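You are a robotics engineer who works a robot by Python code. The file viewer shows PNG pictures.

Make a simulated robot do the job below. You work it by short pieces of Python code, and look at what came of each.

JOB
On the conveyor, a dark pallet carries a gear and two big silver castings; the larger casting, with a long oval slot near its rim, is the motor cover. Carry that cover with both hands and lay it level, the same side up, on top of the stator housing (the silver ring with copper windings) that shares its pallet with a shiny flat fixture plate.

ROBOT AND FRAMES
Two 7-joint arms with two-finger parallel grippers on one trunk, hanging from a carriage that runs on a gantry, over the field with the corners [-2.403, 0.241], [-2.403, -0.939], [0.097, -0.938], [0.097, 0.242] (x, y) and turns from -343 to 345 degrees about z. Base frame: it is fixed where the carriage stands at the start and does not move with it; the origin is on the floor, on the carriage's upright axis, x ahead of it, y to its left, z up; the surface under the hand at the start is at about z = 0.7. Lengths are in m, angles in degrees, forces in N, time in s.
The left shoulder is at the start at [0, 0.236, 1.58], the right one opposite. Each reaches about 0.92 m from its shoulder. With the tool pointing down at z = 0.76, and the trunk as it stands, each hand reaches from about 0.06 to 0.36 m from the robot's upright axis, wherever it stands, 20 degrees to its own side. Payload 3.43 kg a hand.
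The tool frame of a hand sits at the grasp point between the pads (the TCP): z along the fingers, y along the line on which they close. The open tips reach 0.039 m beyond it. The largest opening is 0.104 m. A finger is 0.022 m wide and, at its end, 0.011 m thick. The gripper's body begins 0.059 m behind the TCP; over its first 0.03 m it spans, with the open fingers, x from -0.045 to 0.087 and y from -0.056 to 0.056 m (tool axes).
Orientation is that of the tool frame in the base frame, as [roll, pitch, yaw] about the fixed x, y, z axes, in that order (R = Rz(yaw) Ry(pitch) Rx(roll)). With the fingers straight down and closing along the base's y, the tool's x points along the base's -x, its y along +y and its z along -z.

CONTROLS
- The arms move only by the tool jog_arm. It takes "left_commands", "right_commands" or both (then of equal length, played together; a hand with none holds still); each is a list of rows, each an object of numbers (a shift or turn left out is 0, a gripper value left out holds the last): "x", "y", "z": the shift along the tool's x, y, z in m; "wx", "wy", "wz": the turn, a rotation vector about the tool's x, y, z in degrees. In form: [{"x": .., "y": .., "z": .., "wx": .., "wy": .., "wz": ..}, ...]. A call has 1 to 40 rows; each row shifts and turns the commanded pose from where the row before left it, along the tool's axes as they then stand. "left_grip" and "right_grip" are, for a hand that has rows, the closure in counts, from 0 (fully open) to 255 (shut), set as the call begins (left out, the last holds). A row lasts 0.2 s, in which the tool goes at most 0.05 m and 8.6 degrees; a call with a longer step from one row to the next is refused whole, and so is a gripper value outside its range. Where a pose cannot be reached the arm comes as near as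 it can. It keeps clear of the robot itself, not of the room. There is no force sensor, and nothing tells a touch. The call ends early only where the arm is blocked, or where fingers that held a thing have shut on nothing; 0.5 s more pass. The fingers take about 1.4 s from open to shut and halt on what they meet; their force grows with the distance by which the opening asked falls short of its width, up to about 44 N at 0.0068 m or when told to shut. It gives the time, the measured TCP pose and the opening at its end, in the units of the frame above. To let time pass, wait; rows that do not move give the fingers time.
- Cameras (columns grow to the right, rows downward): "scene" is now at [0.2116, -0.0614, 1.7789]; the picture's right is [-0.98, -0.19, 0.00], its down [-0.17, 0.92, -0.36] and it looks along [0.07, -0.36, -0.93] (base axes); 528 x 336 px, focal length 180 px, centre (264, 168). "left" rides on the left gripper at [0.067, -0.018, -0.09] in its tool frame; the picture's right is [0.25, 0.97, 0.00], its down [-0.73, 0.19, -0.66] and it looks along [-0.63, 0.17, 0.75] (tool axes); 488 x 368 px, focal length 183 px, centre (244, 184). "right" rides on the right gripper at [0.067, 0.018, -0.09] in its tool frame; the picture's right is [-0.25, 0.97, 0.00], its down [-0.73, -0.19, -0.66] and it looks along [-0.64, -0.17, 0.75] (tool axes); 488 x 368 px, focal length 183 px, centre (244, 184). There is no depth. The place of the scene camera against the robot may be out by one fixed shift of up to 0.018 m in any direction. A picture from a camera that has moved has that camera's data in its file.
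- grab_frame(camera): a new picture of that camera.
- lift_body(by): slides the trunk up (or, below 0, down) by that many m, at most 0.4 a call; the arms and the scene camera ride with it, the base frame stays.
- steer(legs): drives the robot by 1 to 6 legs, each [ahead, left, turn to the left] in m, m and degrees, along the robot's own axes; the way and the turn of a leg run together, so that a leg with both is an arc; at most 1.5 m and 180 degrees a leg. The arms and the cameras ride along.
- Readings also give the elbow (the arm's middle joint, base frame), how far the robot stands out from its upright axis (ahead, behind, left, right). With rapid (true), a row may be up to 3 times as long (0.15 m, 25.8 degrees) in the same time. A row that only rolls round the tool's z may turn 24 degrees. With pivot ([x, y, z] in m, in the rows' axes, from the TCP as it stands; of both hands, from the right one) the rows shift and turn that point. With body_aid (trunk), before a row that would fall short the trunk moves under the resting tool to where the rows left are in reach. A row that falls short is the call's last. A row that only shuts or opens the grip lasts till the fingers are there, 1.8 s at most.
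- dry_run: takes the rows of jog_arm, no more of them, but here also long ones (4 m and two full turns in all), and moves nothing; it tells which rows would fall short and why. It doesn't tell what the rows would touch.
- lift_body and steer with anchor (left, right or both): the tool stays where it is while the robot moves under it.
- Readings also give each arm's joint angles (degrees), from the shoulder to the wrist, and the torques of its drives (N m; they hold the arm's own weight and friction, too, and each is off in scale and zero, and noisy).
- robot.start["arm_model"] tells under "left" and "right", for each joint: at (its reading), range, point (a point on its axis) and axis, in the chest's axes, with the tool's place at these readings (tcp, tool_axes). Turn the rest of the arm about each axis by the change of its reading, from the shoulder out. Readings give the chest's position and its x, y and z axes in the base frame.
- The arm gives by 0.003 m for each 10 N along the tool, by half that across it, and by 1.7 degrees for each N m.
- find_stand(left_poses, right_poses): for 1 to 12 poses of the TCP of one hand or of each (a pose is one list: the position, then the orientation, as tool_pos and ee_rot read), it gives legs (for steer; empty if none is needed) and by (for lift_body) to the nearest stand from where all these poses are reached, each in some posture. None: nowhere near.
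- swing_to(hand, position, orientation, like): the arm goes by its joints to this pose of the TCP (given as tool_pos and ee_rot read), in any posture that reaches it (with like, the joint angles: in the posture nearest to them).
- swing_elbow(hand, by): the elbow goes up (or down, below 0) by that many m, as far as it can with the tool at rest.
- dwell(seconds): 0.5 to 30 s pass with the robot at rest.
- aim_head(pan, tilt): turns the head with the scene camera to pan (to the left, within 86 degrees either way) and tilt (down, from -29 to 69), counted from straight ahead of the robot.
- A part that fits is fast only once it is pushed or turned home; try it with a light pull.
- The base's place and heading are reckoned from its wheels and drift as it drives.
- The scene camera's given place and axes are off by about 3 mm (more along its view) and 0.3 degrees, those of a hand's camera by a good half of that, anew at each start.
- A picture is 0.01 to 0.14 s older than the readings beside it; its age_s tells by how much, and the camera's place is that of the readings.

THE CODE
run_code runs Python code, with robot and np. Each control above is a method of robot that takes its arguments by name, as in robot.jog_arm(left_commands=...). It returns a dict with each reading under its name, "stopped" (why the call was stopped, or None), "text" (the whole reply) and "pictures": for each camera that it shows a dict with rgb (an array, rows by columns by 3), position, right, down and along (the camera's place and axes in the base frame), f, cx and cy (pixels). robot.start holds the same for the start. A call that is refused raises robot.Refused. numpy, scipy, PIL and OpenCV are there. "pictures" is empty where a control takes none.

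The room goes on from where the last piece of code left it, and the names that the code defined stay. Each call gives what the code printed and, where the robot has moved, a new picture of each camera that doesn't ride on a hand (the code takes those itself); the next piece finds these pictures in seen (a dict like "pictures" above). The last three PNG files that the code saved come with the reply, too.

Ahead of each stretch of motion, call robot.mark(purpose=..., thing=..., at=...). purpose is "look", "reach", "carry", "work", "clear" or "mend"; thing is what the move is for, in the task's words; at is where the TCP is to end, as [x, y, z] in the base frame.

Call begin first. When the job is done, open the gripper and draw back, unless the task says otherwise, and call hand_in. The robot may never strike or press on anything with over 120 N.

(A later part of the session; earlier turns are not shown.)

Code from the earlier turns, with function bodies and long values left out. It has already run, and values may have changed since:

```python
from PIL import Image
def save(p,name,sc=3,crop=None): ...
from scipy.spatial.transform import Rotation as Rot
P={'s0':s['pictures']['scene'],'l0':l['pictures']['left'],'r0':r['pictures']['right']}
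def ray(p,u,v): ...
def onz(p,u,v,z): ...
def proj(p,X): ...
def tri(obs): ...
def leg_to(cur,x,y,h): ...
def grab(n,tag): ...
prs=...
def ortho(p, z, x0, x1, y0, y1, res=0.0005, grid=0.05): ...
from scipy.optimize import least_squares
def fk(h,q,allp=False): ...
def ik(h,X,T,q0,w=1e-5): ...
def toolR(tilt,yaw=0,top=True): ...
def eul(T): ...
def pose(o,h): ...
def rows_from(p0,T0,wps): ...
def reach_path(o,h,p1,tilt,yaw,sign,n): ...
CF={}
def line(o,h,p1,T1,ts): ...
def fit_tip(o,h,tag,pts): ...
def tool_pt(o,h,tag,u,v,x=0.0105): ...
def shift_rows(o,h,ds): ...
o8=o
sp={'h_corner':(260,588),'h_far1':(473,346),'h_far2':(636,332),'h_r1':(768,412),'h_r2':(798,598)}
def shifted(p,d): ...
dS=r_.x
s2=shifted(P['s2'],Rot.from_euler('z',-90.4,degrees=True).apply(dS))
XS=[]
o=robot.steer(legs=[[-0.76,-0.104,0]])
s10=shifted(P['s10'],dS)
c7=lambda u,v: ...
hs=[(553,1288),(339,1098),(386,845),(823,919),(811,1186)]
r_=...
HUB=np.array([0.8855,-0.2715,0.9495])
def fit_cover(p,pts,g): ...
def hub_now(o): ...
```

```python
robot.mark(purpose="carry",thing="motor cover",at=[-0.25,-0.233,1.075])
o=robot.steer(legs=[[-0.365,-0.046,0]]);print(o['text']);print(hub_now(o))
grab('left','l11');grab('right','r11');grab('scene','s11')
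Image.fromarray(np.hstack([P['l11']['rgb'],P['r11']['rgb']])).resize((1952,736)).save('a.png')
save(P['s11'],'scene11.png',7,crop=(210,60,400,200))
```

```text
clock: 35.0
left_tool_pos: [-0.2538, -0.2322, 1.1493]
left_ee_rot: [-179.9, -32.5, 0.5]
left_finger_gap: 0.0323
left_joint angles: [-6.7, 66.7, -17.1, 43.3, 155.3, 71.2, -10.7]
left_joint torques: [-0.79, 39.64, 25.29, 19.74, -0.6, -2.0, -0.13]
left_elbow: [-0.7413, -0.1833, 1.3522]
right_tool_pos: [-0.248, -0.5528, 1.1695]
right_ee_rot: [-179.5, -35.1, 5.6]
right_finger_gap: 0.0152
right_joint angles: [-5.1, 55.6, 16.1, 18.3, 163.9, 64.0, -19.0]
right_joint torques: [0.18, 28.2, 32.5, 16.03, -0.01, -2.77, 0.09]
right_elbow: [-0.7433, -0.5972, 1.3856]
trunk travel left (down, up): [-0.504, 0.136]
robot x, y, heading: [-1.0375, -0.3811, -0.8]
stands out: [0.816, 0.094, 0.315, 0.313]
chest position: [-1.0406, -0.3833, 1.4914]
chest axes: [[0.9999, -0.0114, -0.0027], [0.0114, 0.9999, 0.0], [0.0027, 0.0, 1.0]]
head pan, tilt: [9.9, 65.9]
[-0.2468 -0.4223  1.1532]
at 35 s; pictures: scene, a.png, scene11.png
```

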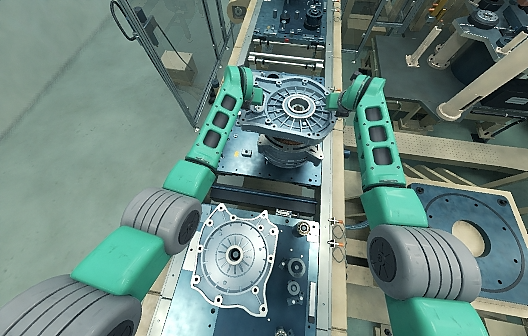

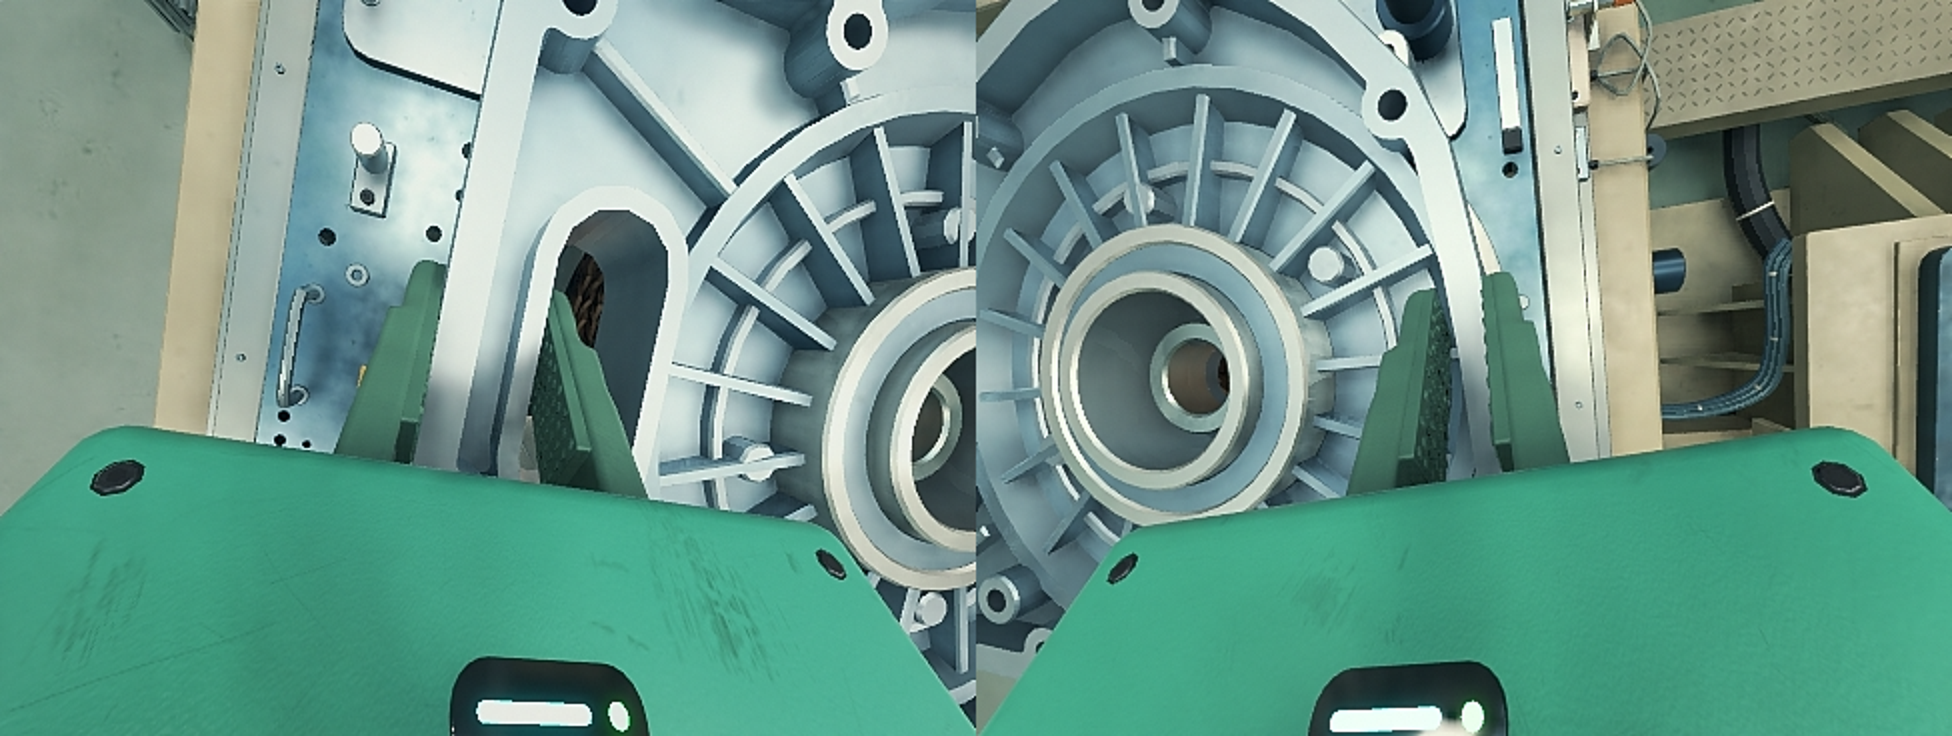

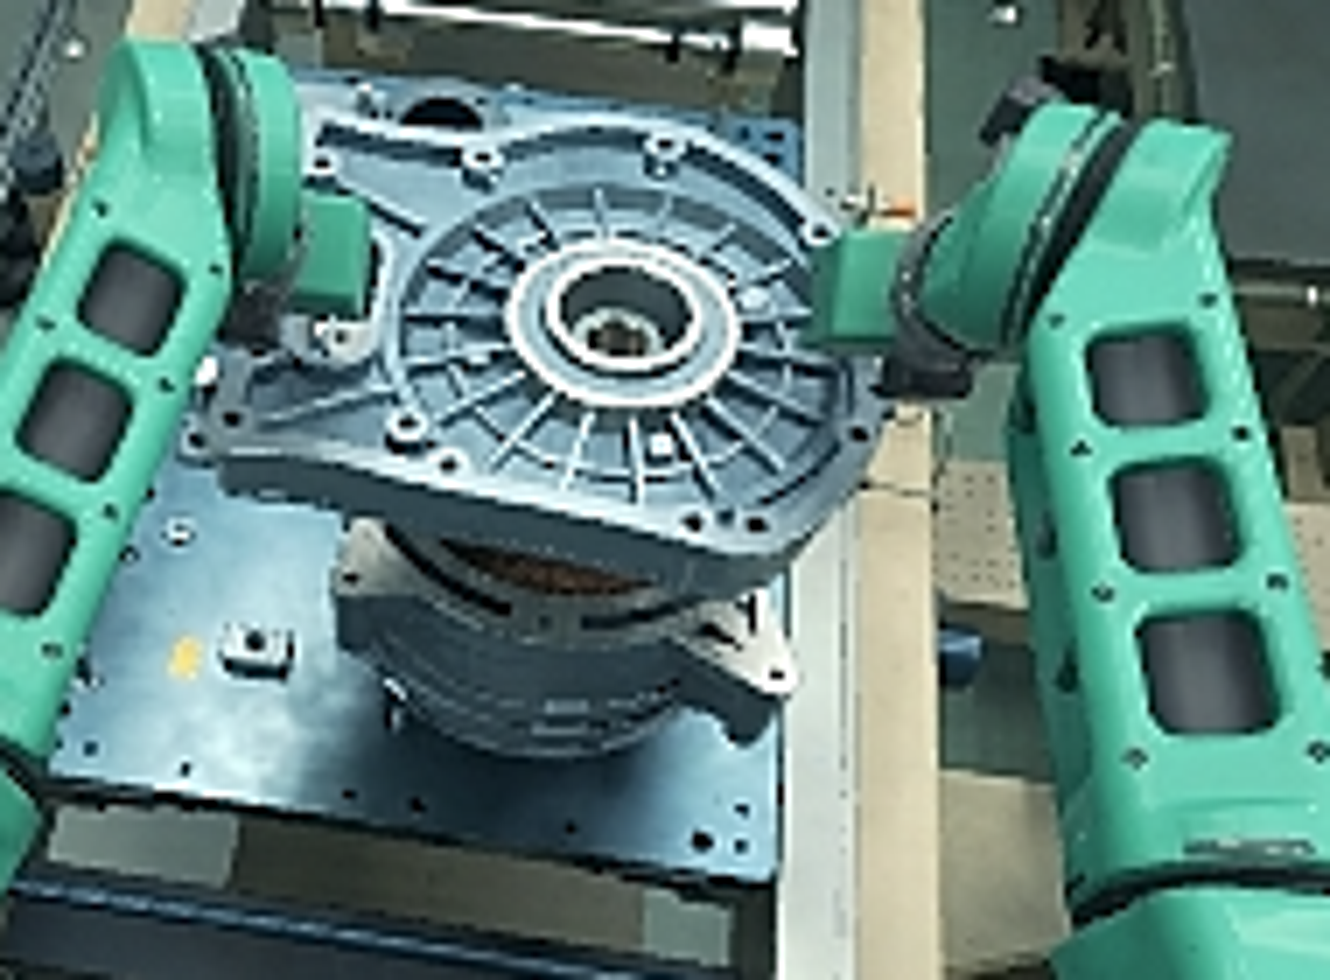

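```python
o11=o
s11=shifted(P['s11'],dS)
for a,b in [((315,1217),(351,578)),((553,1288),(544,622)),((307,853),(338,336))]:
    print(onz(s10,*c7(*a),1.033),onz(s11,*c7(*b),1.033),tri([(s10,*c7(*a)),(s11,*c7(*b))]))
cv=fit_cover(s11,{k:c7(*v) for k,v in {'h_corner':(232,418),'h_far1':(482,159),'h_far2':(665,147),'h_r1':(820,232),'h_r2':(860,434)}.items()},[-0.24,-0.42,1.15])
print(onz(P['r11'],(1392-976)/2,52/2,1.033),onz(s10,*c7(770,727),1.033))
# rotation of the cover in each hand, from the far holes
for h,t0,a,t1,b,k in [('left','l7',(885,12),'l11',(857,31),'h_far1'),('right','r7',(409,98),'r11',(1391-976,104),'h_r1')]:
    print(h,proj(P[t0],CF[k])*2,a,proj(P[t1],cv[:3]+Rot.from_rotvec(cv[3:]).apply(CF[k]-HUB))*2,b)
```

```text
[-0.36   -0.2898  1.033 ] [-0.3631 -0.2889  1.033 ] (array([-0.3598, -0.2889,  1.0277]), [array([-0.2, -0. ]), array([0.2, 0. ])])
[-0.3728 -0.4086  1.033 ] [-0.3748 -0.4083  1.033 ] (array([-0.3727, -0.4087,  1.0296]), [array([-0.1,  0. ]), array([ 0.1, -0. ])])
[-0.1748 -0.2507  1.033 ] [-0.1779 -0.2482  1.033 ] (array([-0.1732, -0.2487,  1.0277]), [array([-0.4, -0. ]), array([0.3, 0. ])])
cover [-0.2474 -0.4234  1.1531] [-0.1225  4.5363 -0.6149] [ 0.02  0.06 -0.05 -0.07 -0.07 -0.08  0.18  0.26 -0.08 -0.16]
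[-0.0596 -0.5057  1.033 ] [-0.0555 -0.4998  1.033 ]
left [882.4283  15.1578] (885, 12) [860.1313  32.2545] (857, 31)
right [408.7929  99.7563] (409, 98) [414.2058 102.701 ] (415, 104)
at 35 s; pictures: none, as the robot has not moved
```

```python
def rigid_rows(o,h,c,rv,d,ts):
    p0,T0=pose(o,h);w=[]
    for t in ts:
        R=Rot.from_rotvec(np.radians(rv)*t).as_matrix();w.append((c+R@(p0-c)+np.array(d)*t,R@T0))
    return rows_from(p0,T0,w)
ts=[0.1,0.3,0.55,0.8,0.93,1];c=cv[:3]
a=dict(left_commands=rigid_rows(o,'left',c,[0,-4.6,0],[0.005,0,-0.03],ts),right_commands=rigid_rows(o,'right',c,[0,-4.6,0],[0.005,0,-0.03],ts))
d=robot.dry_run(**a)['text'];print(d)
def brief(o): print(o['stopped'],*[f"{h}: {o[h+'_tool_pos']} {o[h+'_ee_rot']} {o[h+'_finger_gap']} {o[h+'_joint torques']}" for h in('left','right')],o['chest position'],sep='\n')
if 'every row' in d:
    o=robot.jog_arm(**a);brief(o)
    o=robot.lift_body(by=-0.04);brief(o)
grab('left','l12');grab('right','r12');grab('scene','s12')
Image.fromarray(np.hstack([P['l12']['rgb'],P['r12']['rgb']])).resize((1952,736)).save('a.png')
save(P['s12'],'scene12.png',7,crop=(210,60,400,200))
```

```text
right hand would fall short: row 5 (row 5: joint 5 at its end (1 is at the shoulder); short by 0.005 m and 1.0 degrees; another posture of the arm reaches the last pose; with body_aid the robot looks for a place from which the rows are in reach)
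at 35 s; pictures: scene, a.png, scene12.png
```

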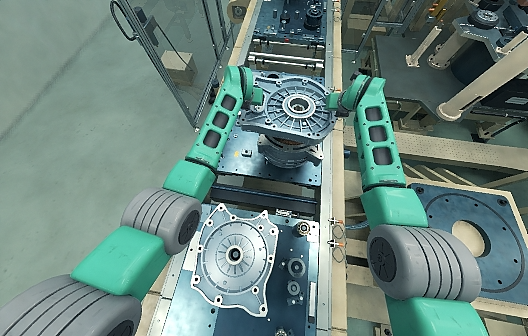

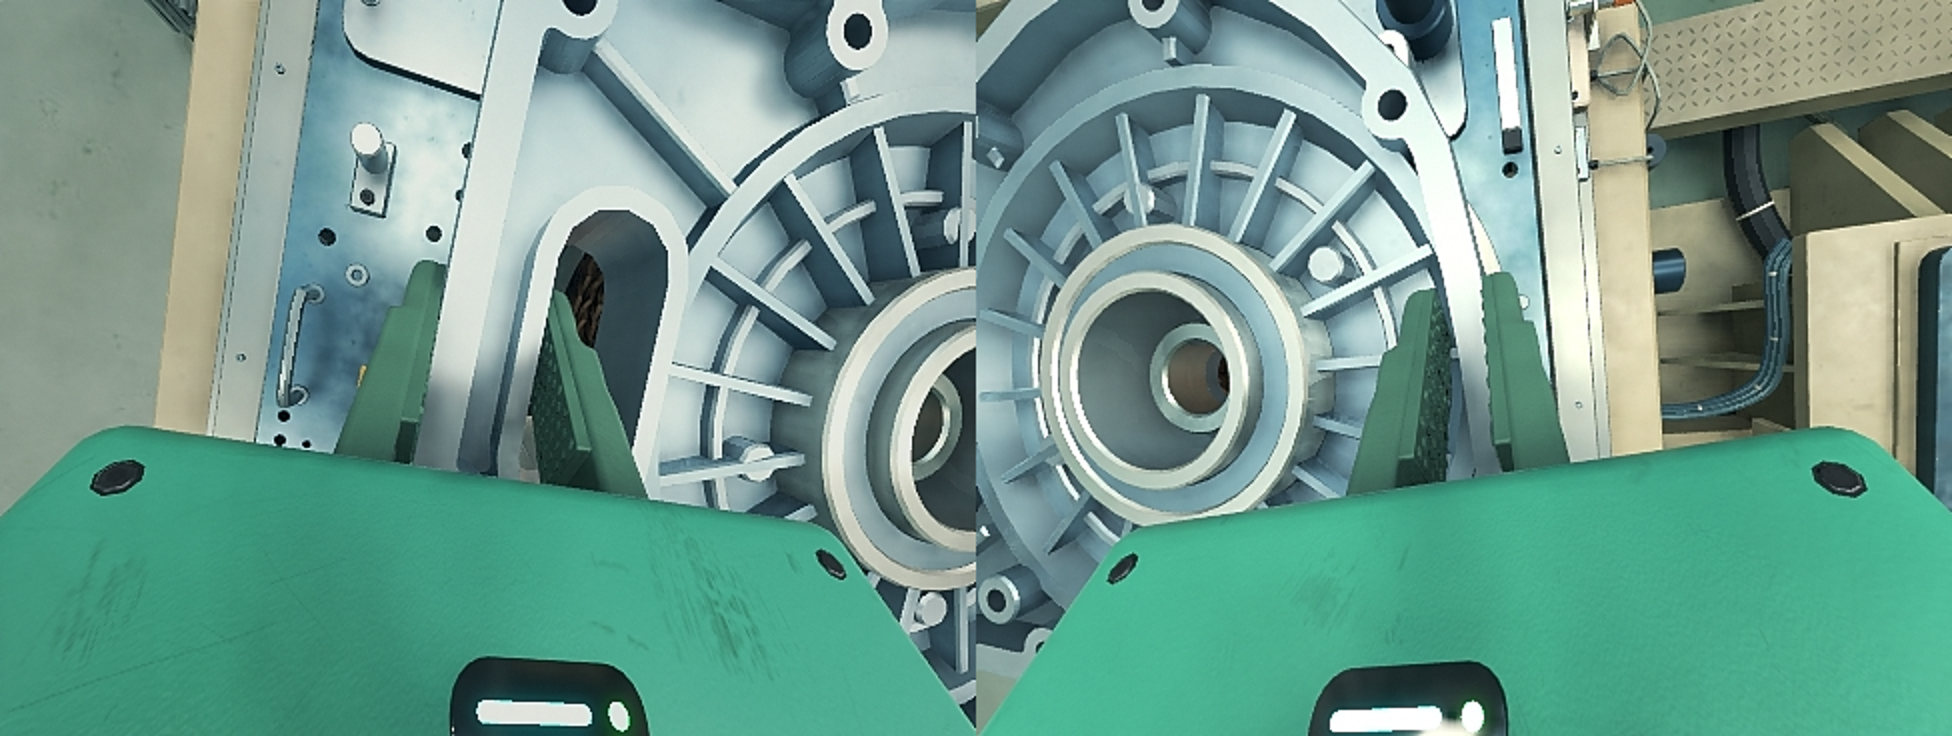

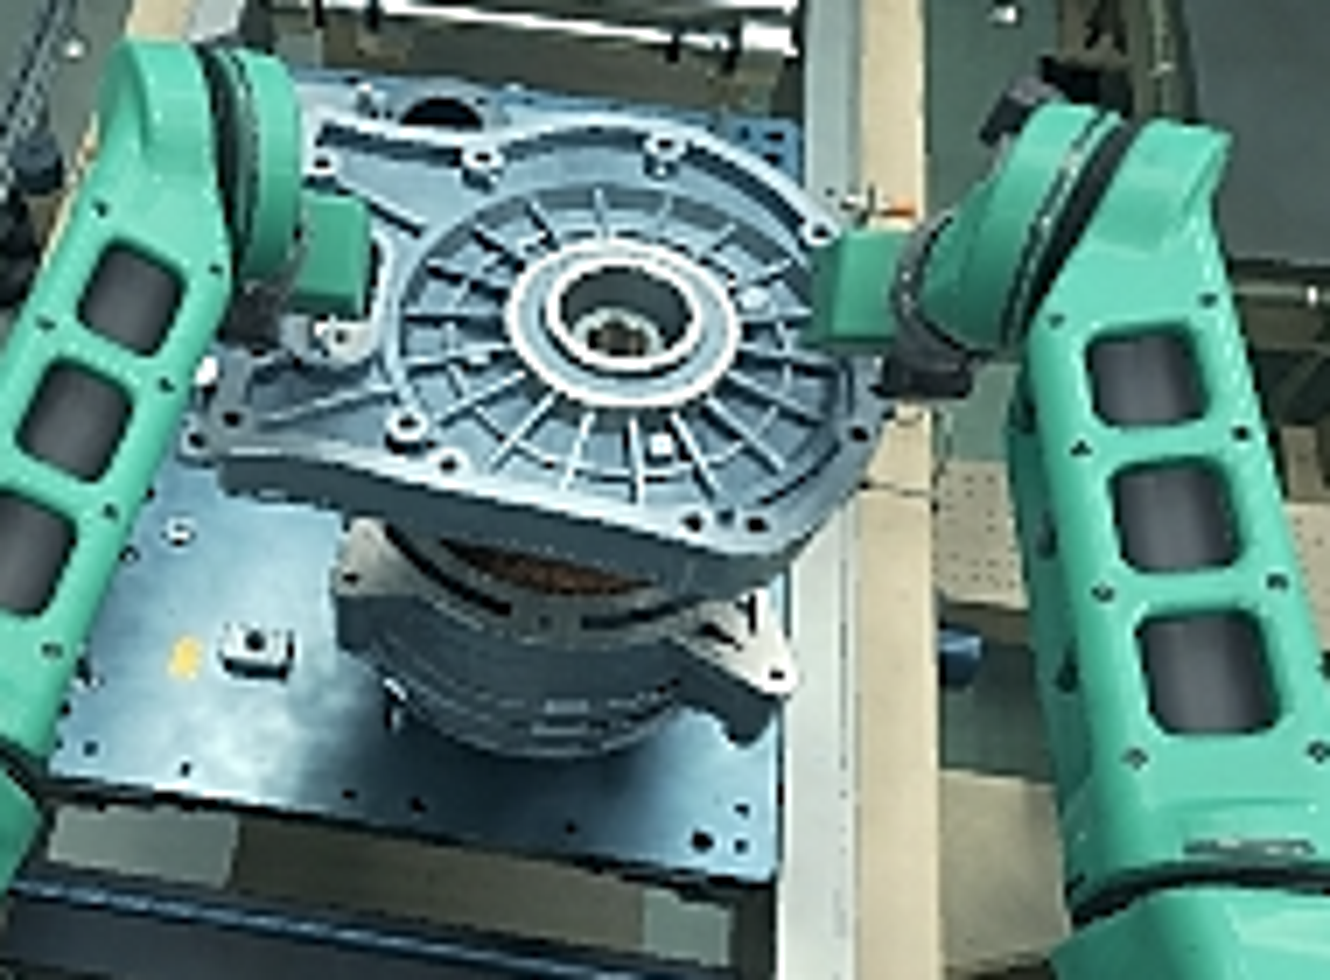

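```python
for rv,dd in [([0,-4.2,0],[0.003,0,0]),([0,-4.2,1],[0.003,0,0]),([0,-4.2,1.5],[0.002,0,0]),([0,-3.5,1],[0.002,0,0]),([0,-6,1],[0.003,0,0]),([0,-4.2,1],[0.003,0,-0.015])]:
    a=dict(left_commands=rigid_rows(o,'left',c,rv,dd,ts),right_commands=rigid_rows(o,'right',c,rv,dd,ts))
    p0,T0=pose(o,'right');R=Rot.from_rotvec(np.radians(rv)).as_matrix();C=np.array(o['chest axes'])
    q0=np.array(o['right_joint angles']);x0,t0=fk('right',q0)
    q,e=ik('right',x0+C@(c+R@(p0-c)+dd-p0),C@R@C.T@t0,q0)
    print(rv,dd,robot.dry_run(**a)['text'][:150],q.round(1),round(e,4))
```

```text
[0, -4.2, 0] [0.003, 0, 0] every row is in reach [ -5.2  49.9  16.1  27.  164.   62.5 -18.5] 0.0
[0, -4.2, 1] [0.003, 0, 0] every row is in reach [ -5.   55.5   0.7  39.  164.   65.3 -20.8] 0.0
[0, -4.2, 1.5] [0.002, 0, 0] every row is in reach [ -4.9  60.9 -11.3  46.4 164.   66.2 -21.7] 0.0003
[0, -3.5, 1] [0.002, 0, 0] every row is in reach [ -5.   54.7   4.1  35.8 164.   65.4 -20.8] 0.0
[0, -6, 1] [0.003, 0, 0] every row is in reach [ -5.   56.2  -5.7  46.1 164.   64.8 -20.6] 0.0001
[0, -4.2, 1] [0.003, 0, -0.015] every row is in reach [ -5.1  61.5 -12.6  44.9 164.   63.5 -19.8] 0.0014
at 35 s; pictures: scene
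```

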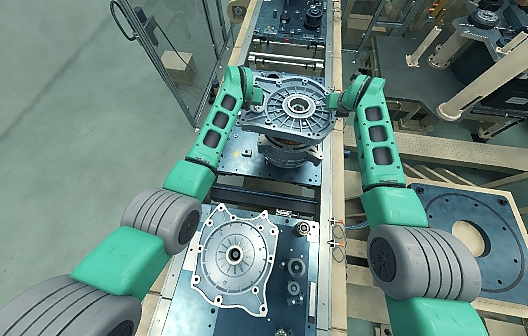

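```python
ts=[0.15,0.5,0.85,1];rv=[0,-4.3,0];dd=[0.003,0,0]
o=robot.jog_arm(left_commands=rigid_rows(o,'left',c,rv,dd,ts),right_commands=rigid_rows(o,'right',c,rv,dd,ts));brief(o)
if not o['stopped']:
    o=robot.lift_body(by=-0.062);brief(o)
def look(n):
    grab('left','l%d'%n);grab('right','r%d'%n);grab('scene','s%d'%n)
    Image.fromarray(np.hstack([P['l%d'%n]['rgb'],P['r%d'%n]['rgb']])).resize((1952,736)).save('a.png')
    save(P['s%d'%n],'scene_c.png',7,crop=(210,60,400,200))
look(13)
```

```text
None
left: [-0.2483, -0.2328, 1.1501] [-179.9, -37.0, 0.0] 0.0323 [0.65, 39.41, 25.7, 20.19, -0.77, -2.25, 0.08]
right: [-0.2455, -0.5534, 1.1682] [-179.6, -39.5, 5.4] 0.0152 [0.31, 27.46, 31.73, 14.99, -0.39, -2.86, -0.05]
[-1.0393, -0.3829, 1.4878]
None
left: [-0.2484, -0.2325, 1.0902] [-180.0, -37.3, 0.1] 0.0323 [-0.78, 38.4, 24.69, 19.44, -0.56, -2.12, 0.07]
right: [-0.2443, -0.5532, 1.1097] [-179.8, -39.8, 5.5] 0.0152 [-0.32, 25.77, 29.71, 14.61, 0.16, -2.39, -0.1]
[-1.0397, -0.3835, 1.4279]
at 38 s; pictures: scene, a.png, scene_c.png
```

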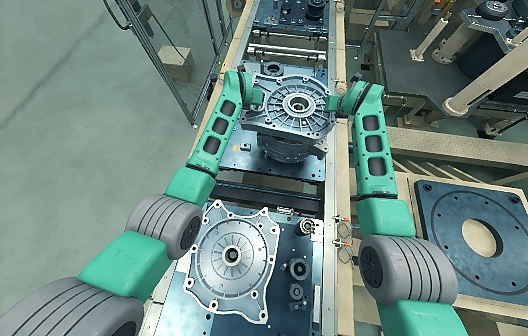

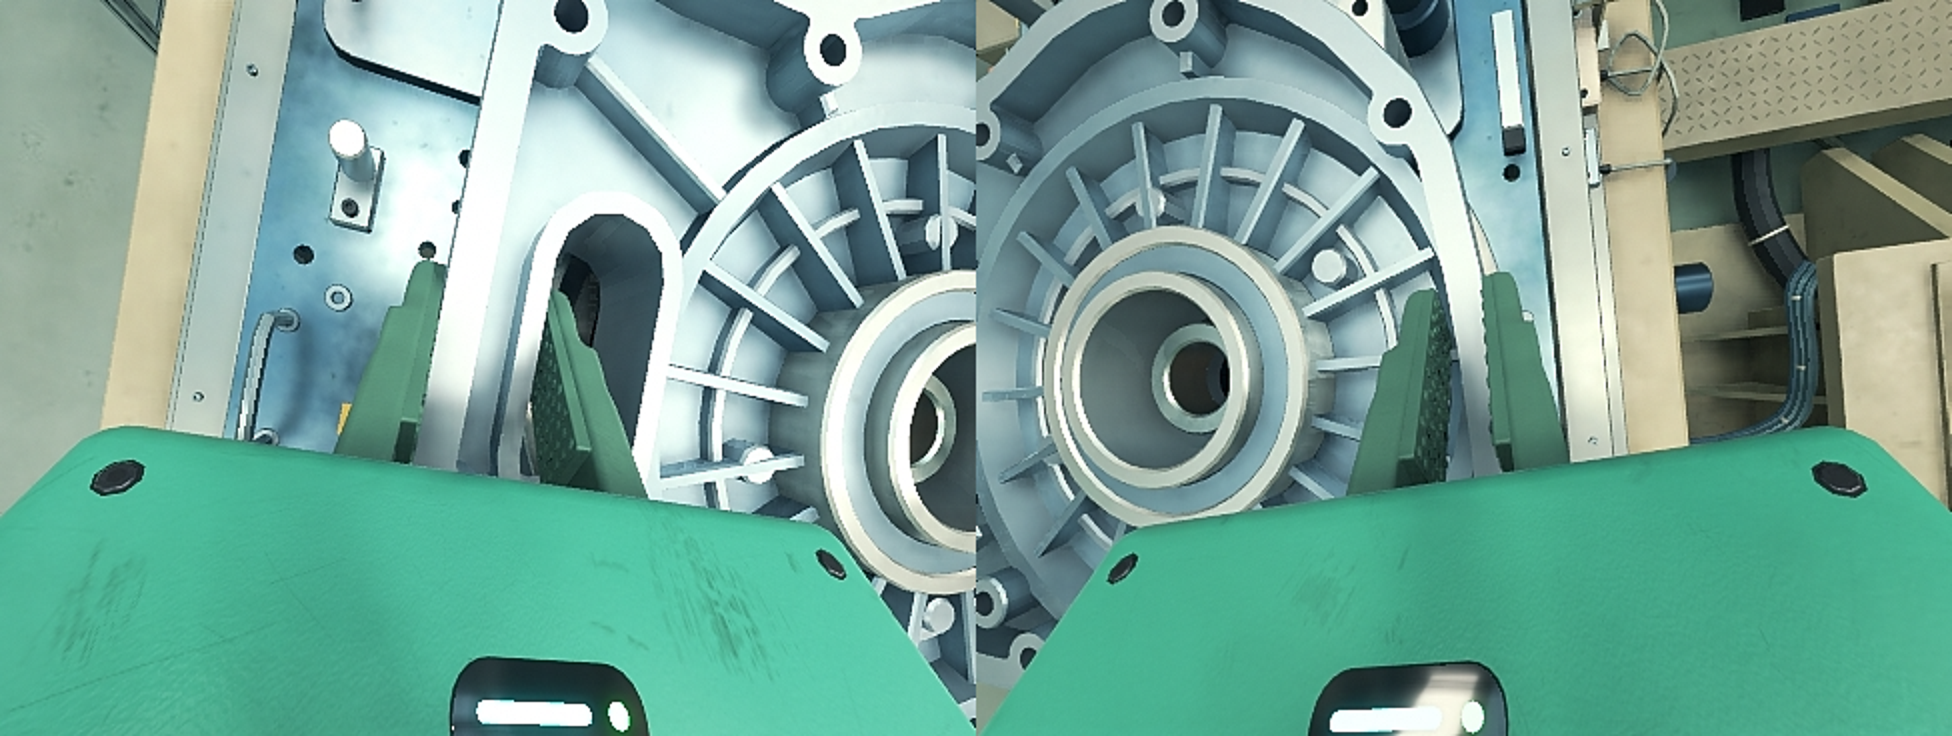

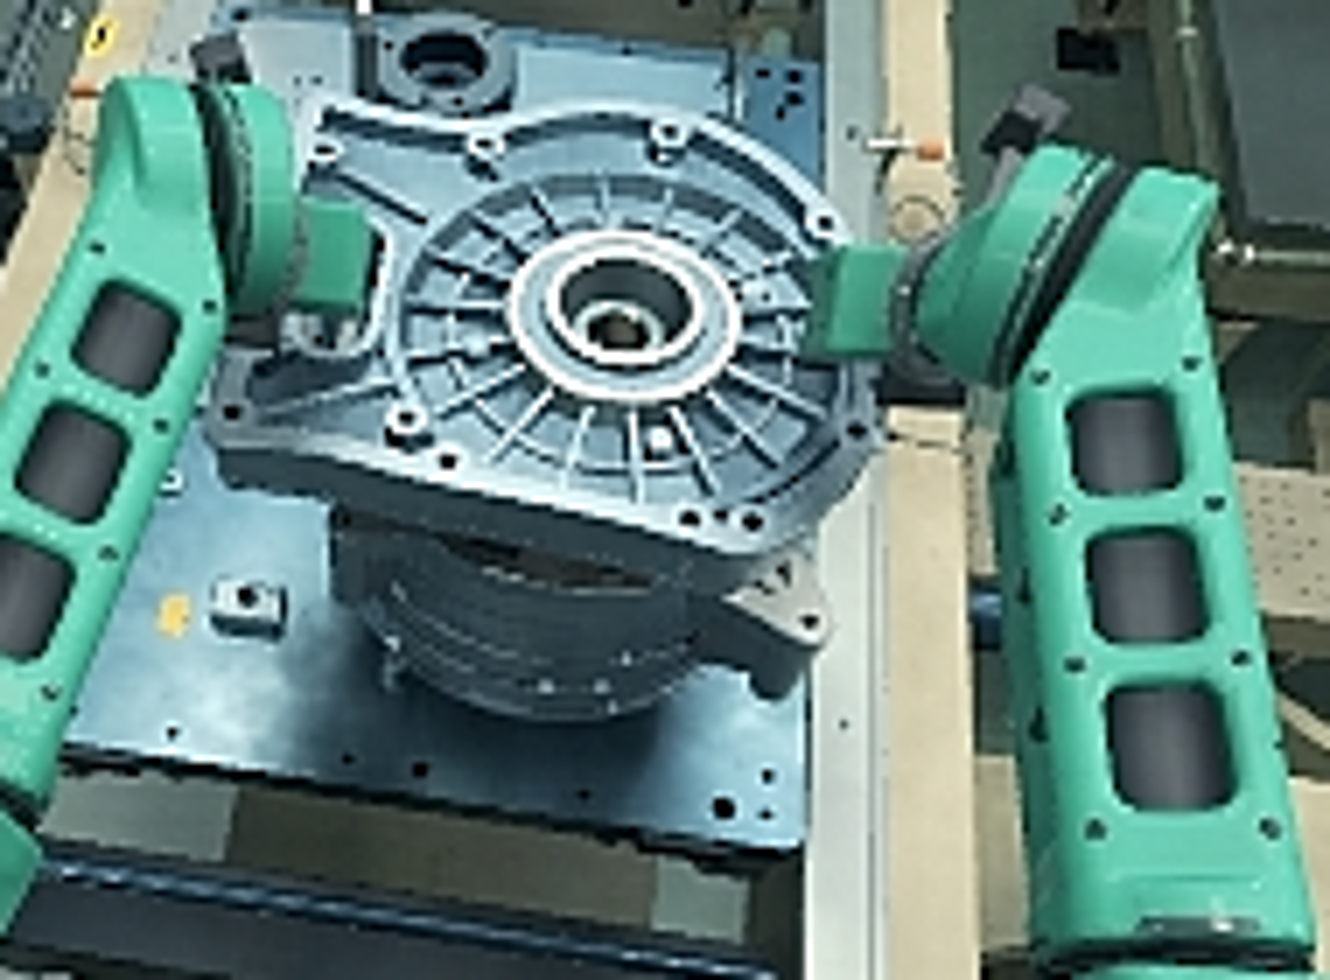

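```python
cv=fit_cover(shifted(P['s13'],dS),{k:c7(*v) for k,v in {'h_corner':(232,412),'h_far1':(485,146),'h_far2':(669,133),'h_r1':(825,222),'h_r2':(858,429)}.items()},[-0.24,-0.42,1.1])
for t1,b,k in [('l13',(832,46),'h_far1'),('r13',(1397-976,112),'h_r1'),('r13',(1174-976,15),'h_far2')]:
    print(proj(P[t1],cv[:3]+Rot.from_rotvec(cv[3:]).apply(CF[k]-HUB))*2,b)
```

```text
cover [-0.2435 -0.4231  1.0933] [-0.3854  2.7679 -1.2148] [-0.    0.06 -0.03 -0.06  0.03 -0.04  0.03  0.17 -0.02 -0.12]
[831.1715  56.8688] (832, 46)
[422.4268 109.8366] (421, 112)
[195.2163   8.777 ] (198, 15)
at 38 s; pictures: none, as the robot has not moved
```

```python
o=robot.lift_body(by=-0.017);brief(o);look(14)
```

```text
None
left: [-0.2477, -0.2316, 1.0753] [179.9, -37.7, 0.5] 0.0323 [-0.81, 33.51, 20.57, 15.94, -0.11, -1.31, -0.28]
right: [-0.2443, -0.5521, 1.0958] [180.0, -39.9, 5.7] 0.0152 [0.03, 21.81, 24.44, 11.78, -0.12, -1.95, -0.03]
[-1.0393, -0.3829, 1.4118]
at 39 s; pictures: scene, a.png, scene_c.png
```

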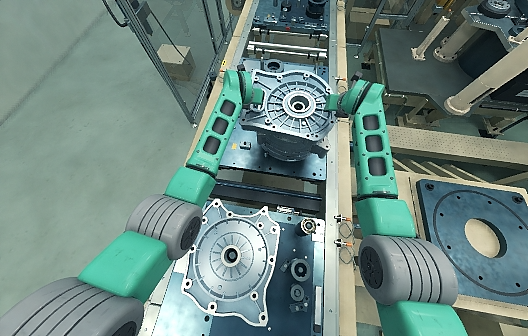

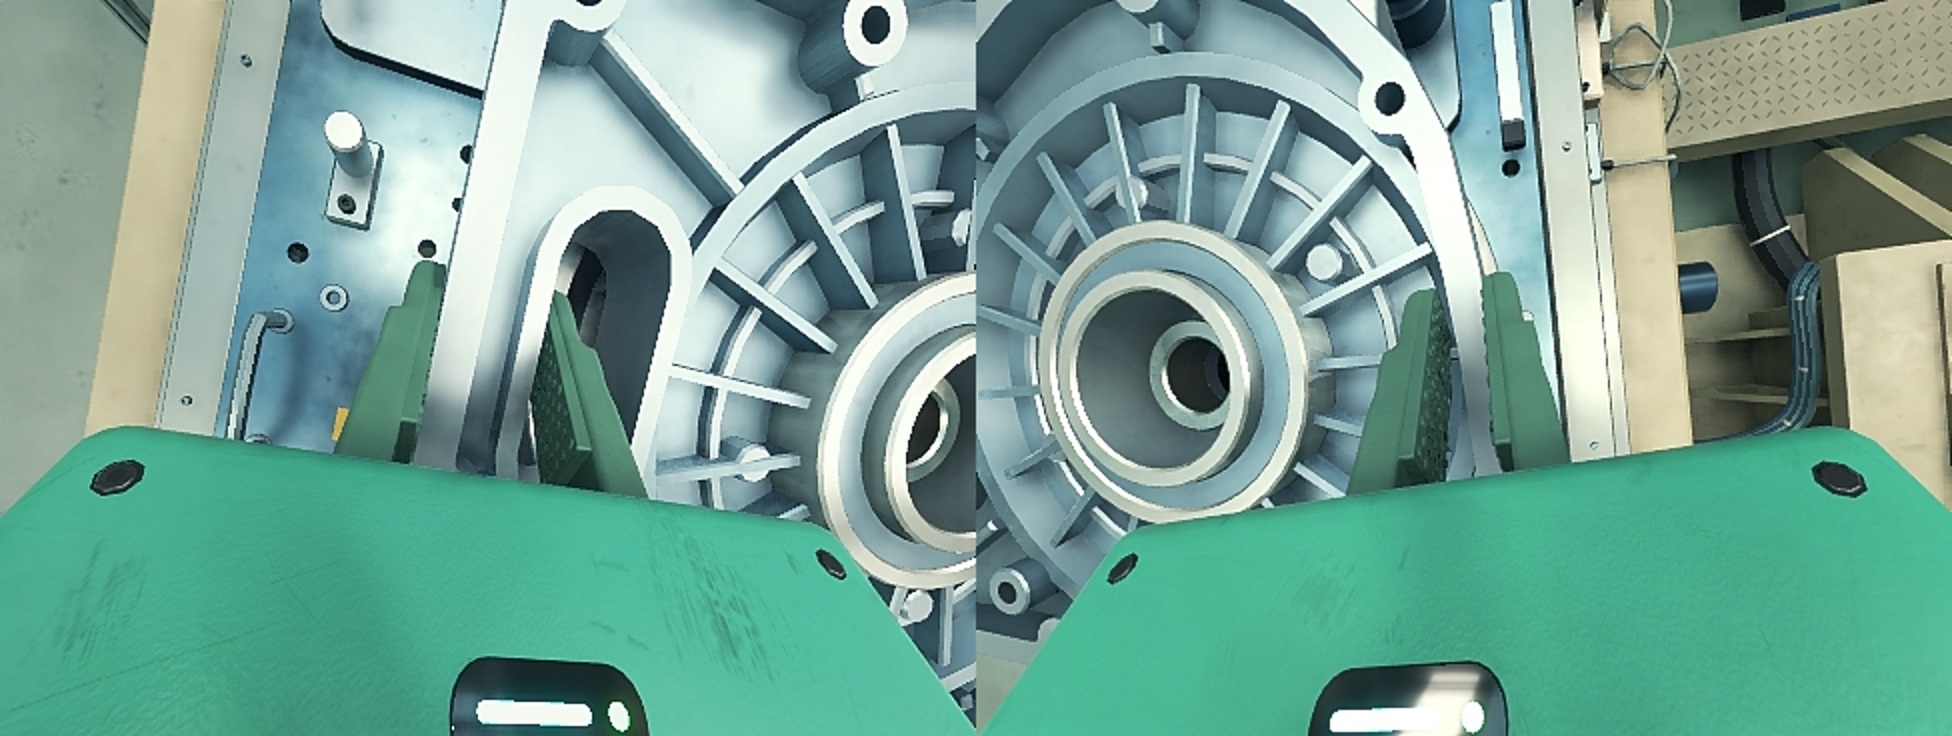

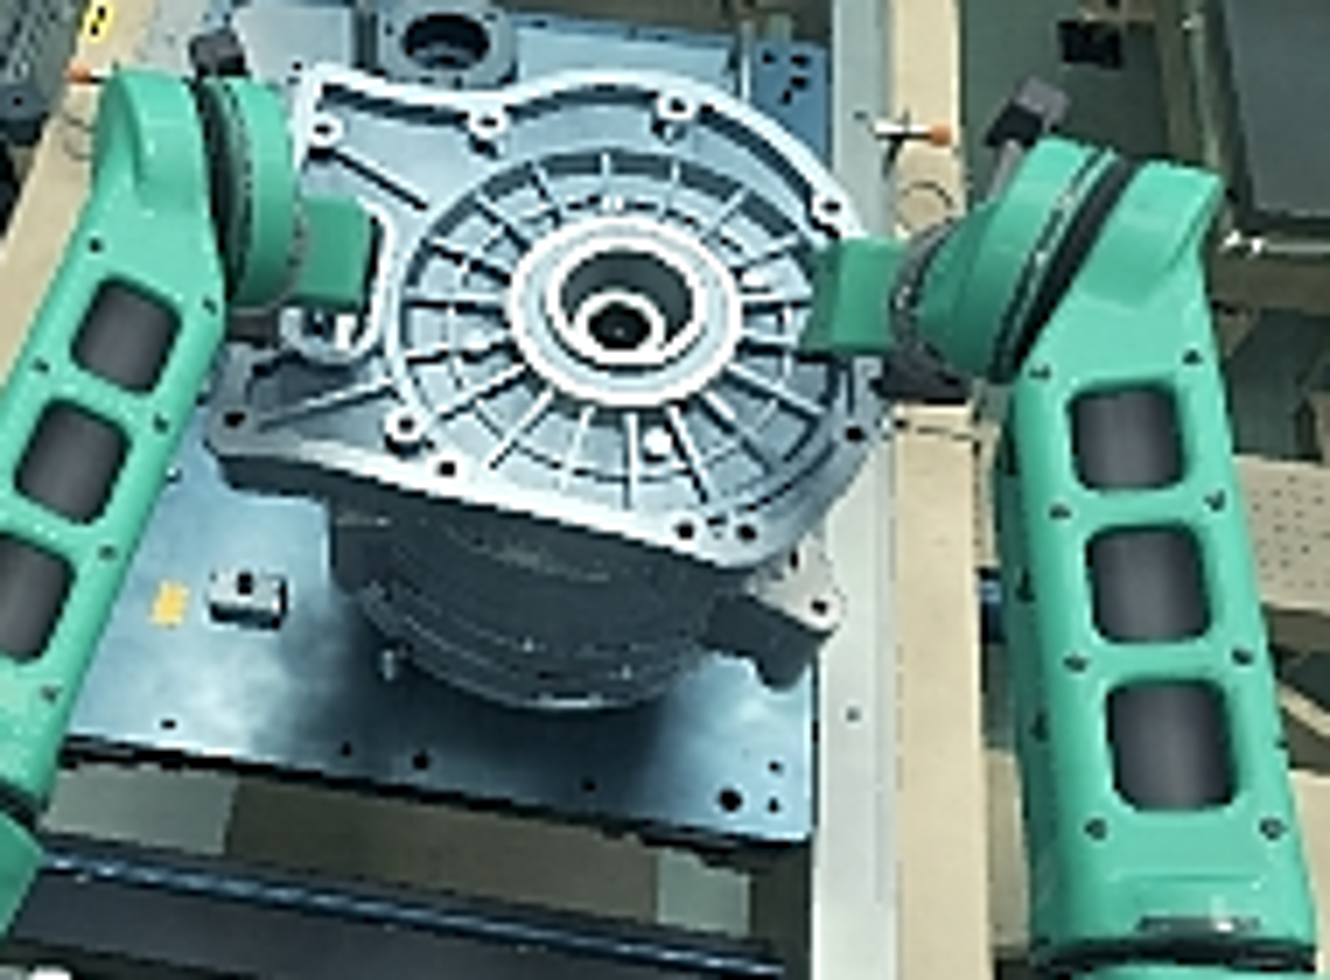

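```python
cv=fit_cover(shifted(P['s14'],dS),{k:c7(*v) for k,v in {'h_corner':(233,418),'h_far1':(487,122),'h_far2':(677,106),'h_r1':(831,206),'h_r2':(855,433)}.items()},[-0.24,-0.42,1.1])
for t1,b,k in [('l14',(875,24),'h_far1'),('r14',(1389-976,98),'h_r1')]:
    print(proj(P[t1],cv[:3]+Rot.from_rotvec(cv[3:]).apply(CF[k]-HUB))*2,b)
save(P['l1'],'a.png',16,crop=(395,125,475,200))
Image.fromarray(ortho(s10,1.033,-0.43,-0.02,-0.62,-0.2,0.0004,0.05)).save('o1.png')
Image.fromarray(ortho(P['l1'],1.033,-0.43,-0.02,-0.62,-0.2,0.0004,0.05)).save('o2.png')
```

```text
cover [-0.2422 -0.4229  1.0806] [-0.0078 -2.9286 -1.3558] [-0.    0.03  0.04 -0.02 -0.12 -0.05  0.12  0.12 -0.04 -0.07]
[882.067   23.5541] (875, 24)
[411.7305  91.2179] (413, 98)
at 39 s; pictures: a.png, o1.png, o2.png
```

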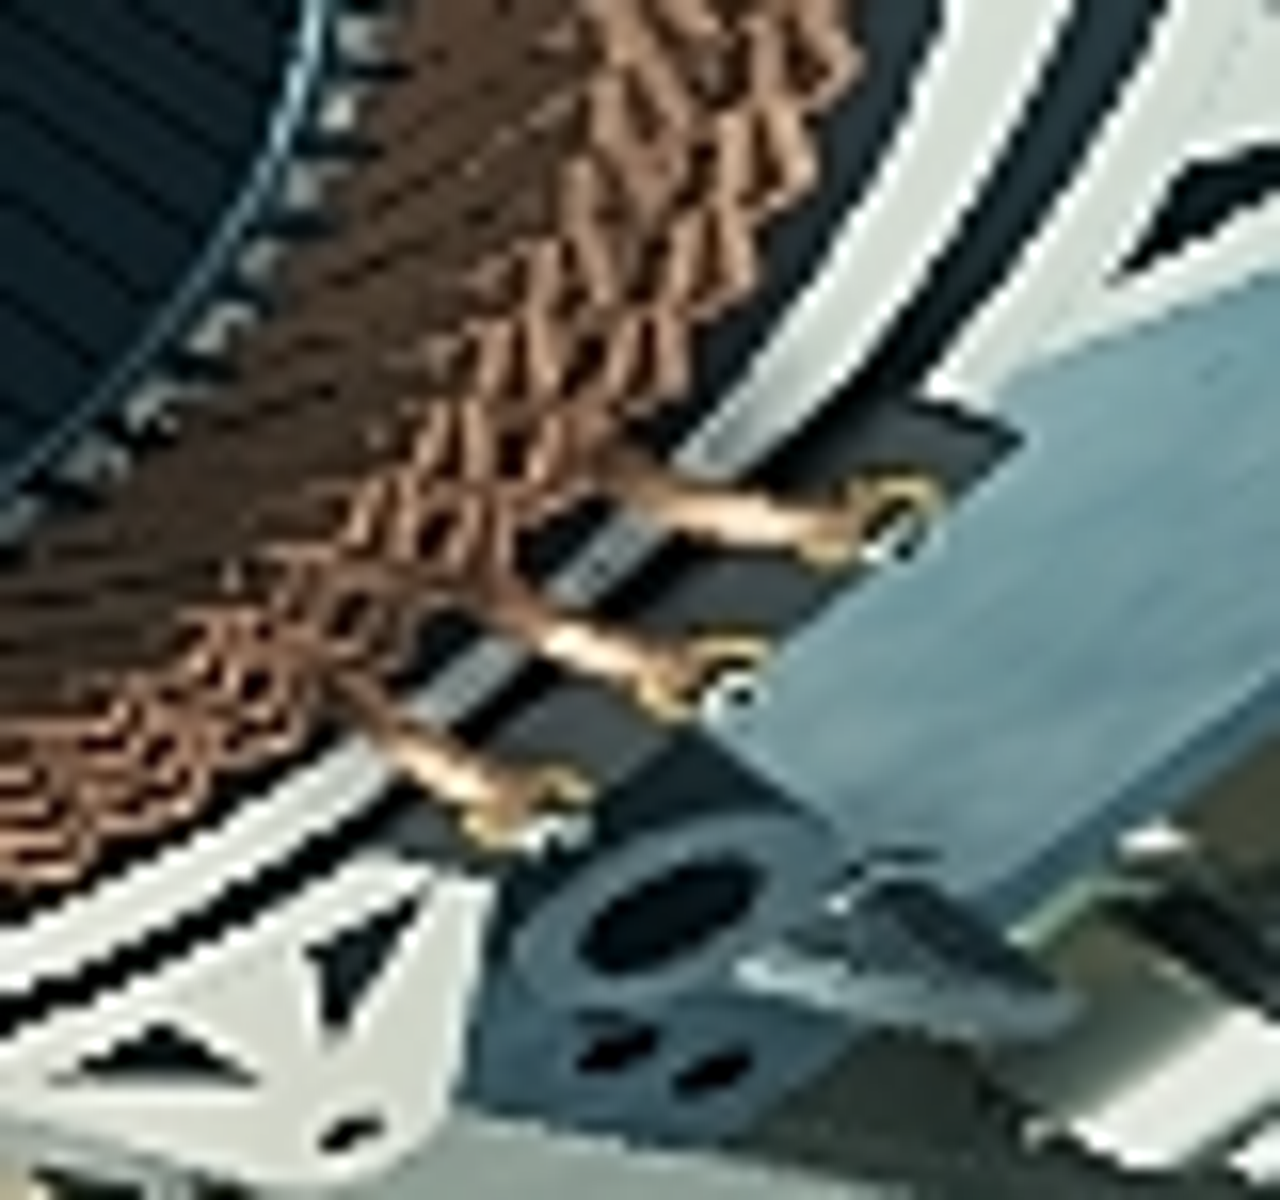

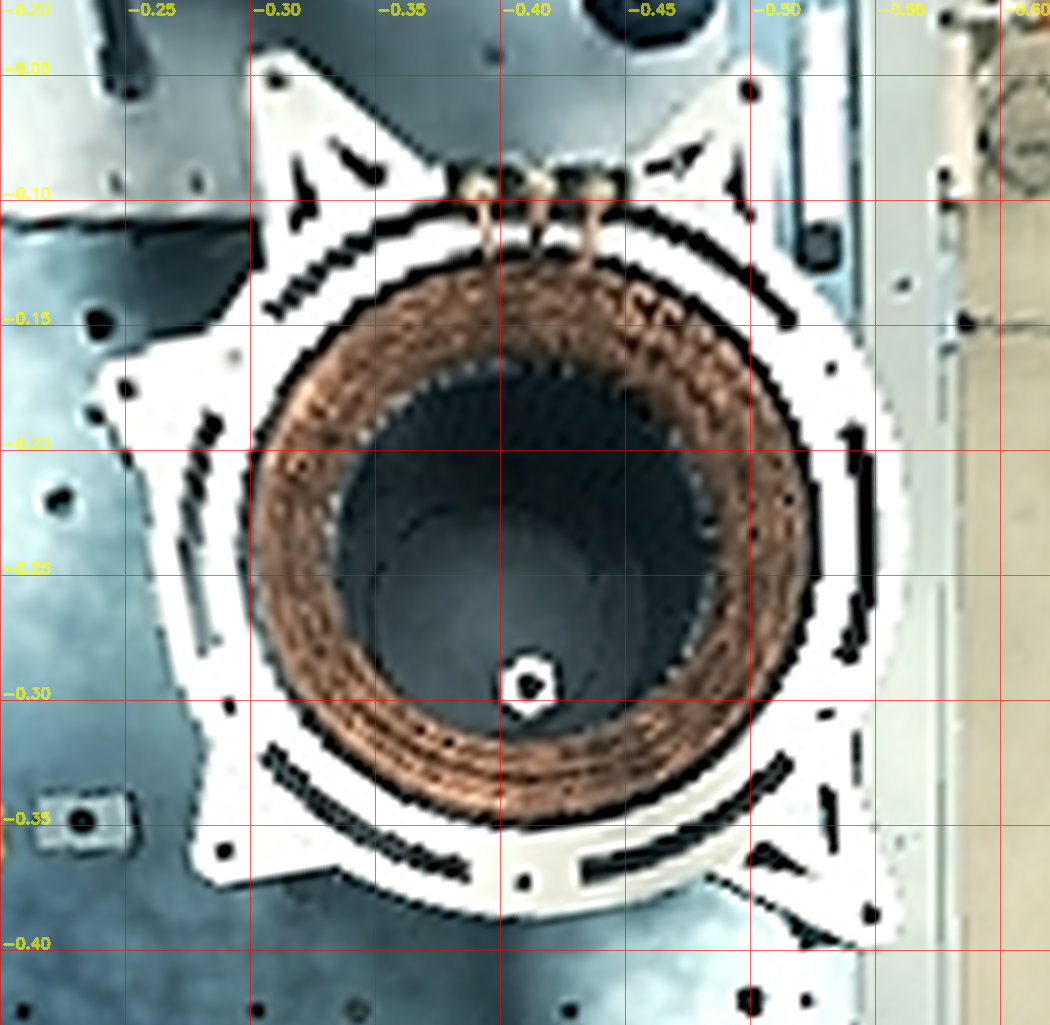

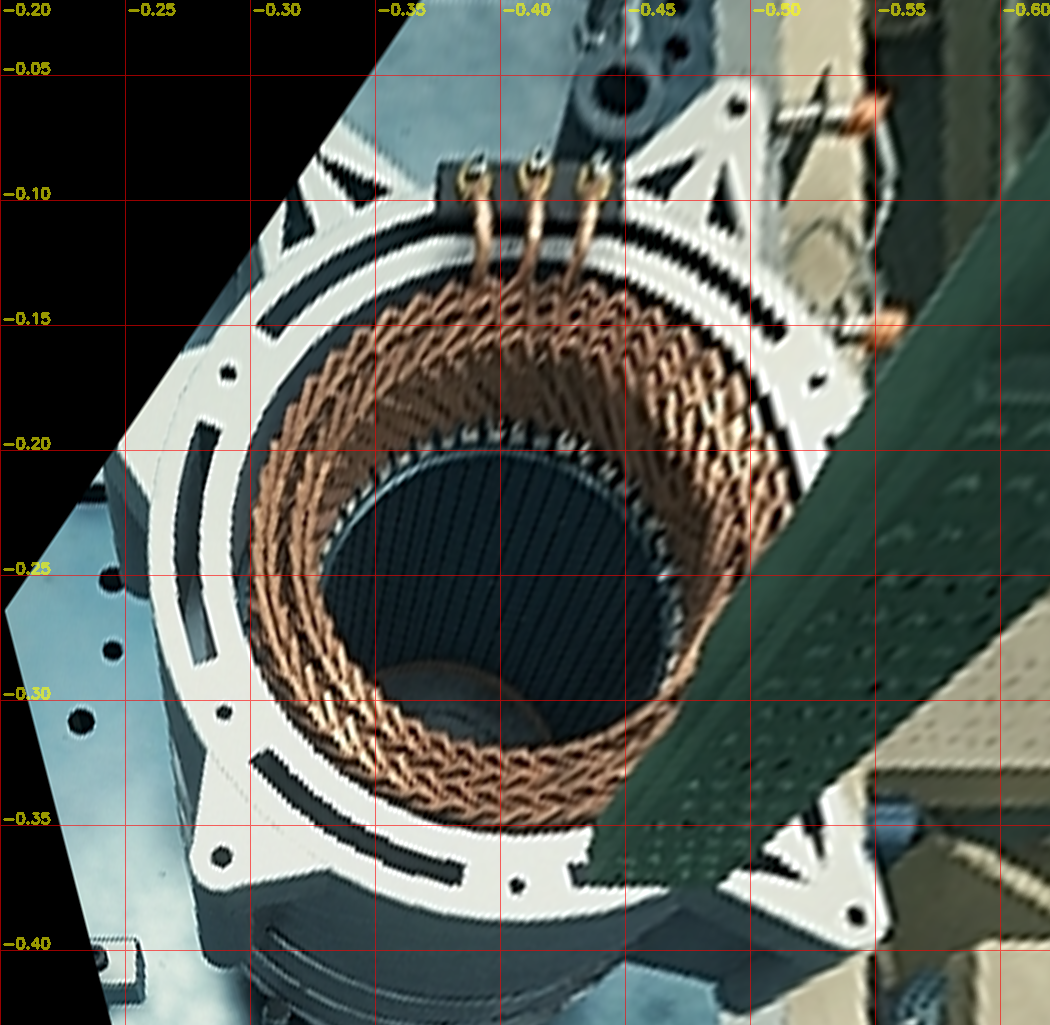

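```python
o=robot.lift_body(by=-0.005);brief(o)
pl,Tl=pose(o,'left')
robot.mark(purpose="clear",thing="motor cover",at=(pl+[-0.12,0,0.16]).tolist())
o=robot.jog_arm(left_commands=[{}],right_commands=[{}],left_grip=126,right_grip=172);brief(o);look(15)
```

```text
None
left: [-0.245, -0.2323, 1.0753] [179.3, -37.5, 0.9] 0.0323 [-1.52, 30.27, 17.24, 12.87, -0.47, -1.35, -0.23]
right: [-0.2428, -0.5525, 1.0957] [179.7, -39.9, 5.9] 0.0152 [0.21, 19.19, 20.11, 9.68, -0.07, -1.55, 0.05]
[-1.0395, -0.3821, 1.4075]
None
left: [-0.2496, -0.2334, 1.0674] [179.8, -36.9, 0.4] 0.0527 [-1.45, 28.02, 16.24, 12.25, -0.09, -0.67, -0.07]
right: [-0.2394, -0.5539, 1.0948] [179.6, -40.1, 6.0] 0.0333 [-2.17, 16.22, 17.43, 7.31, 0.47, -0.15, -0.04]
[-1.0369, -0.3842, 1.407]
at 42 s; pictures: scene, a.png, scene_c.png
```

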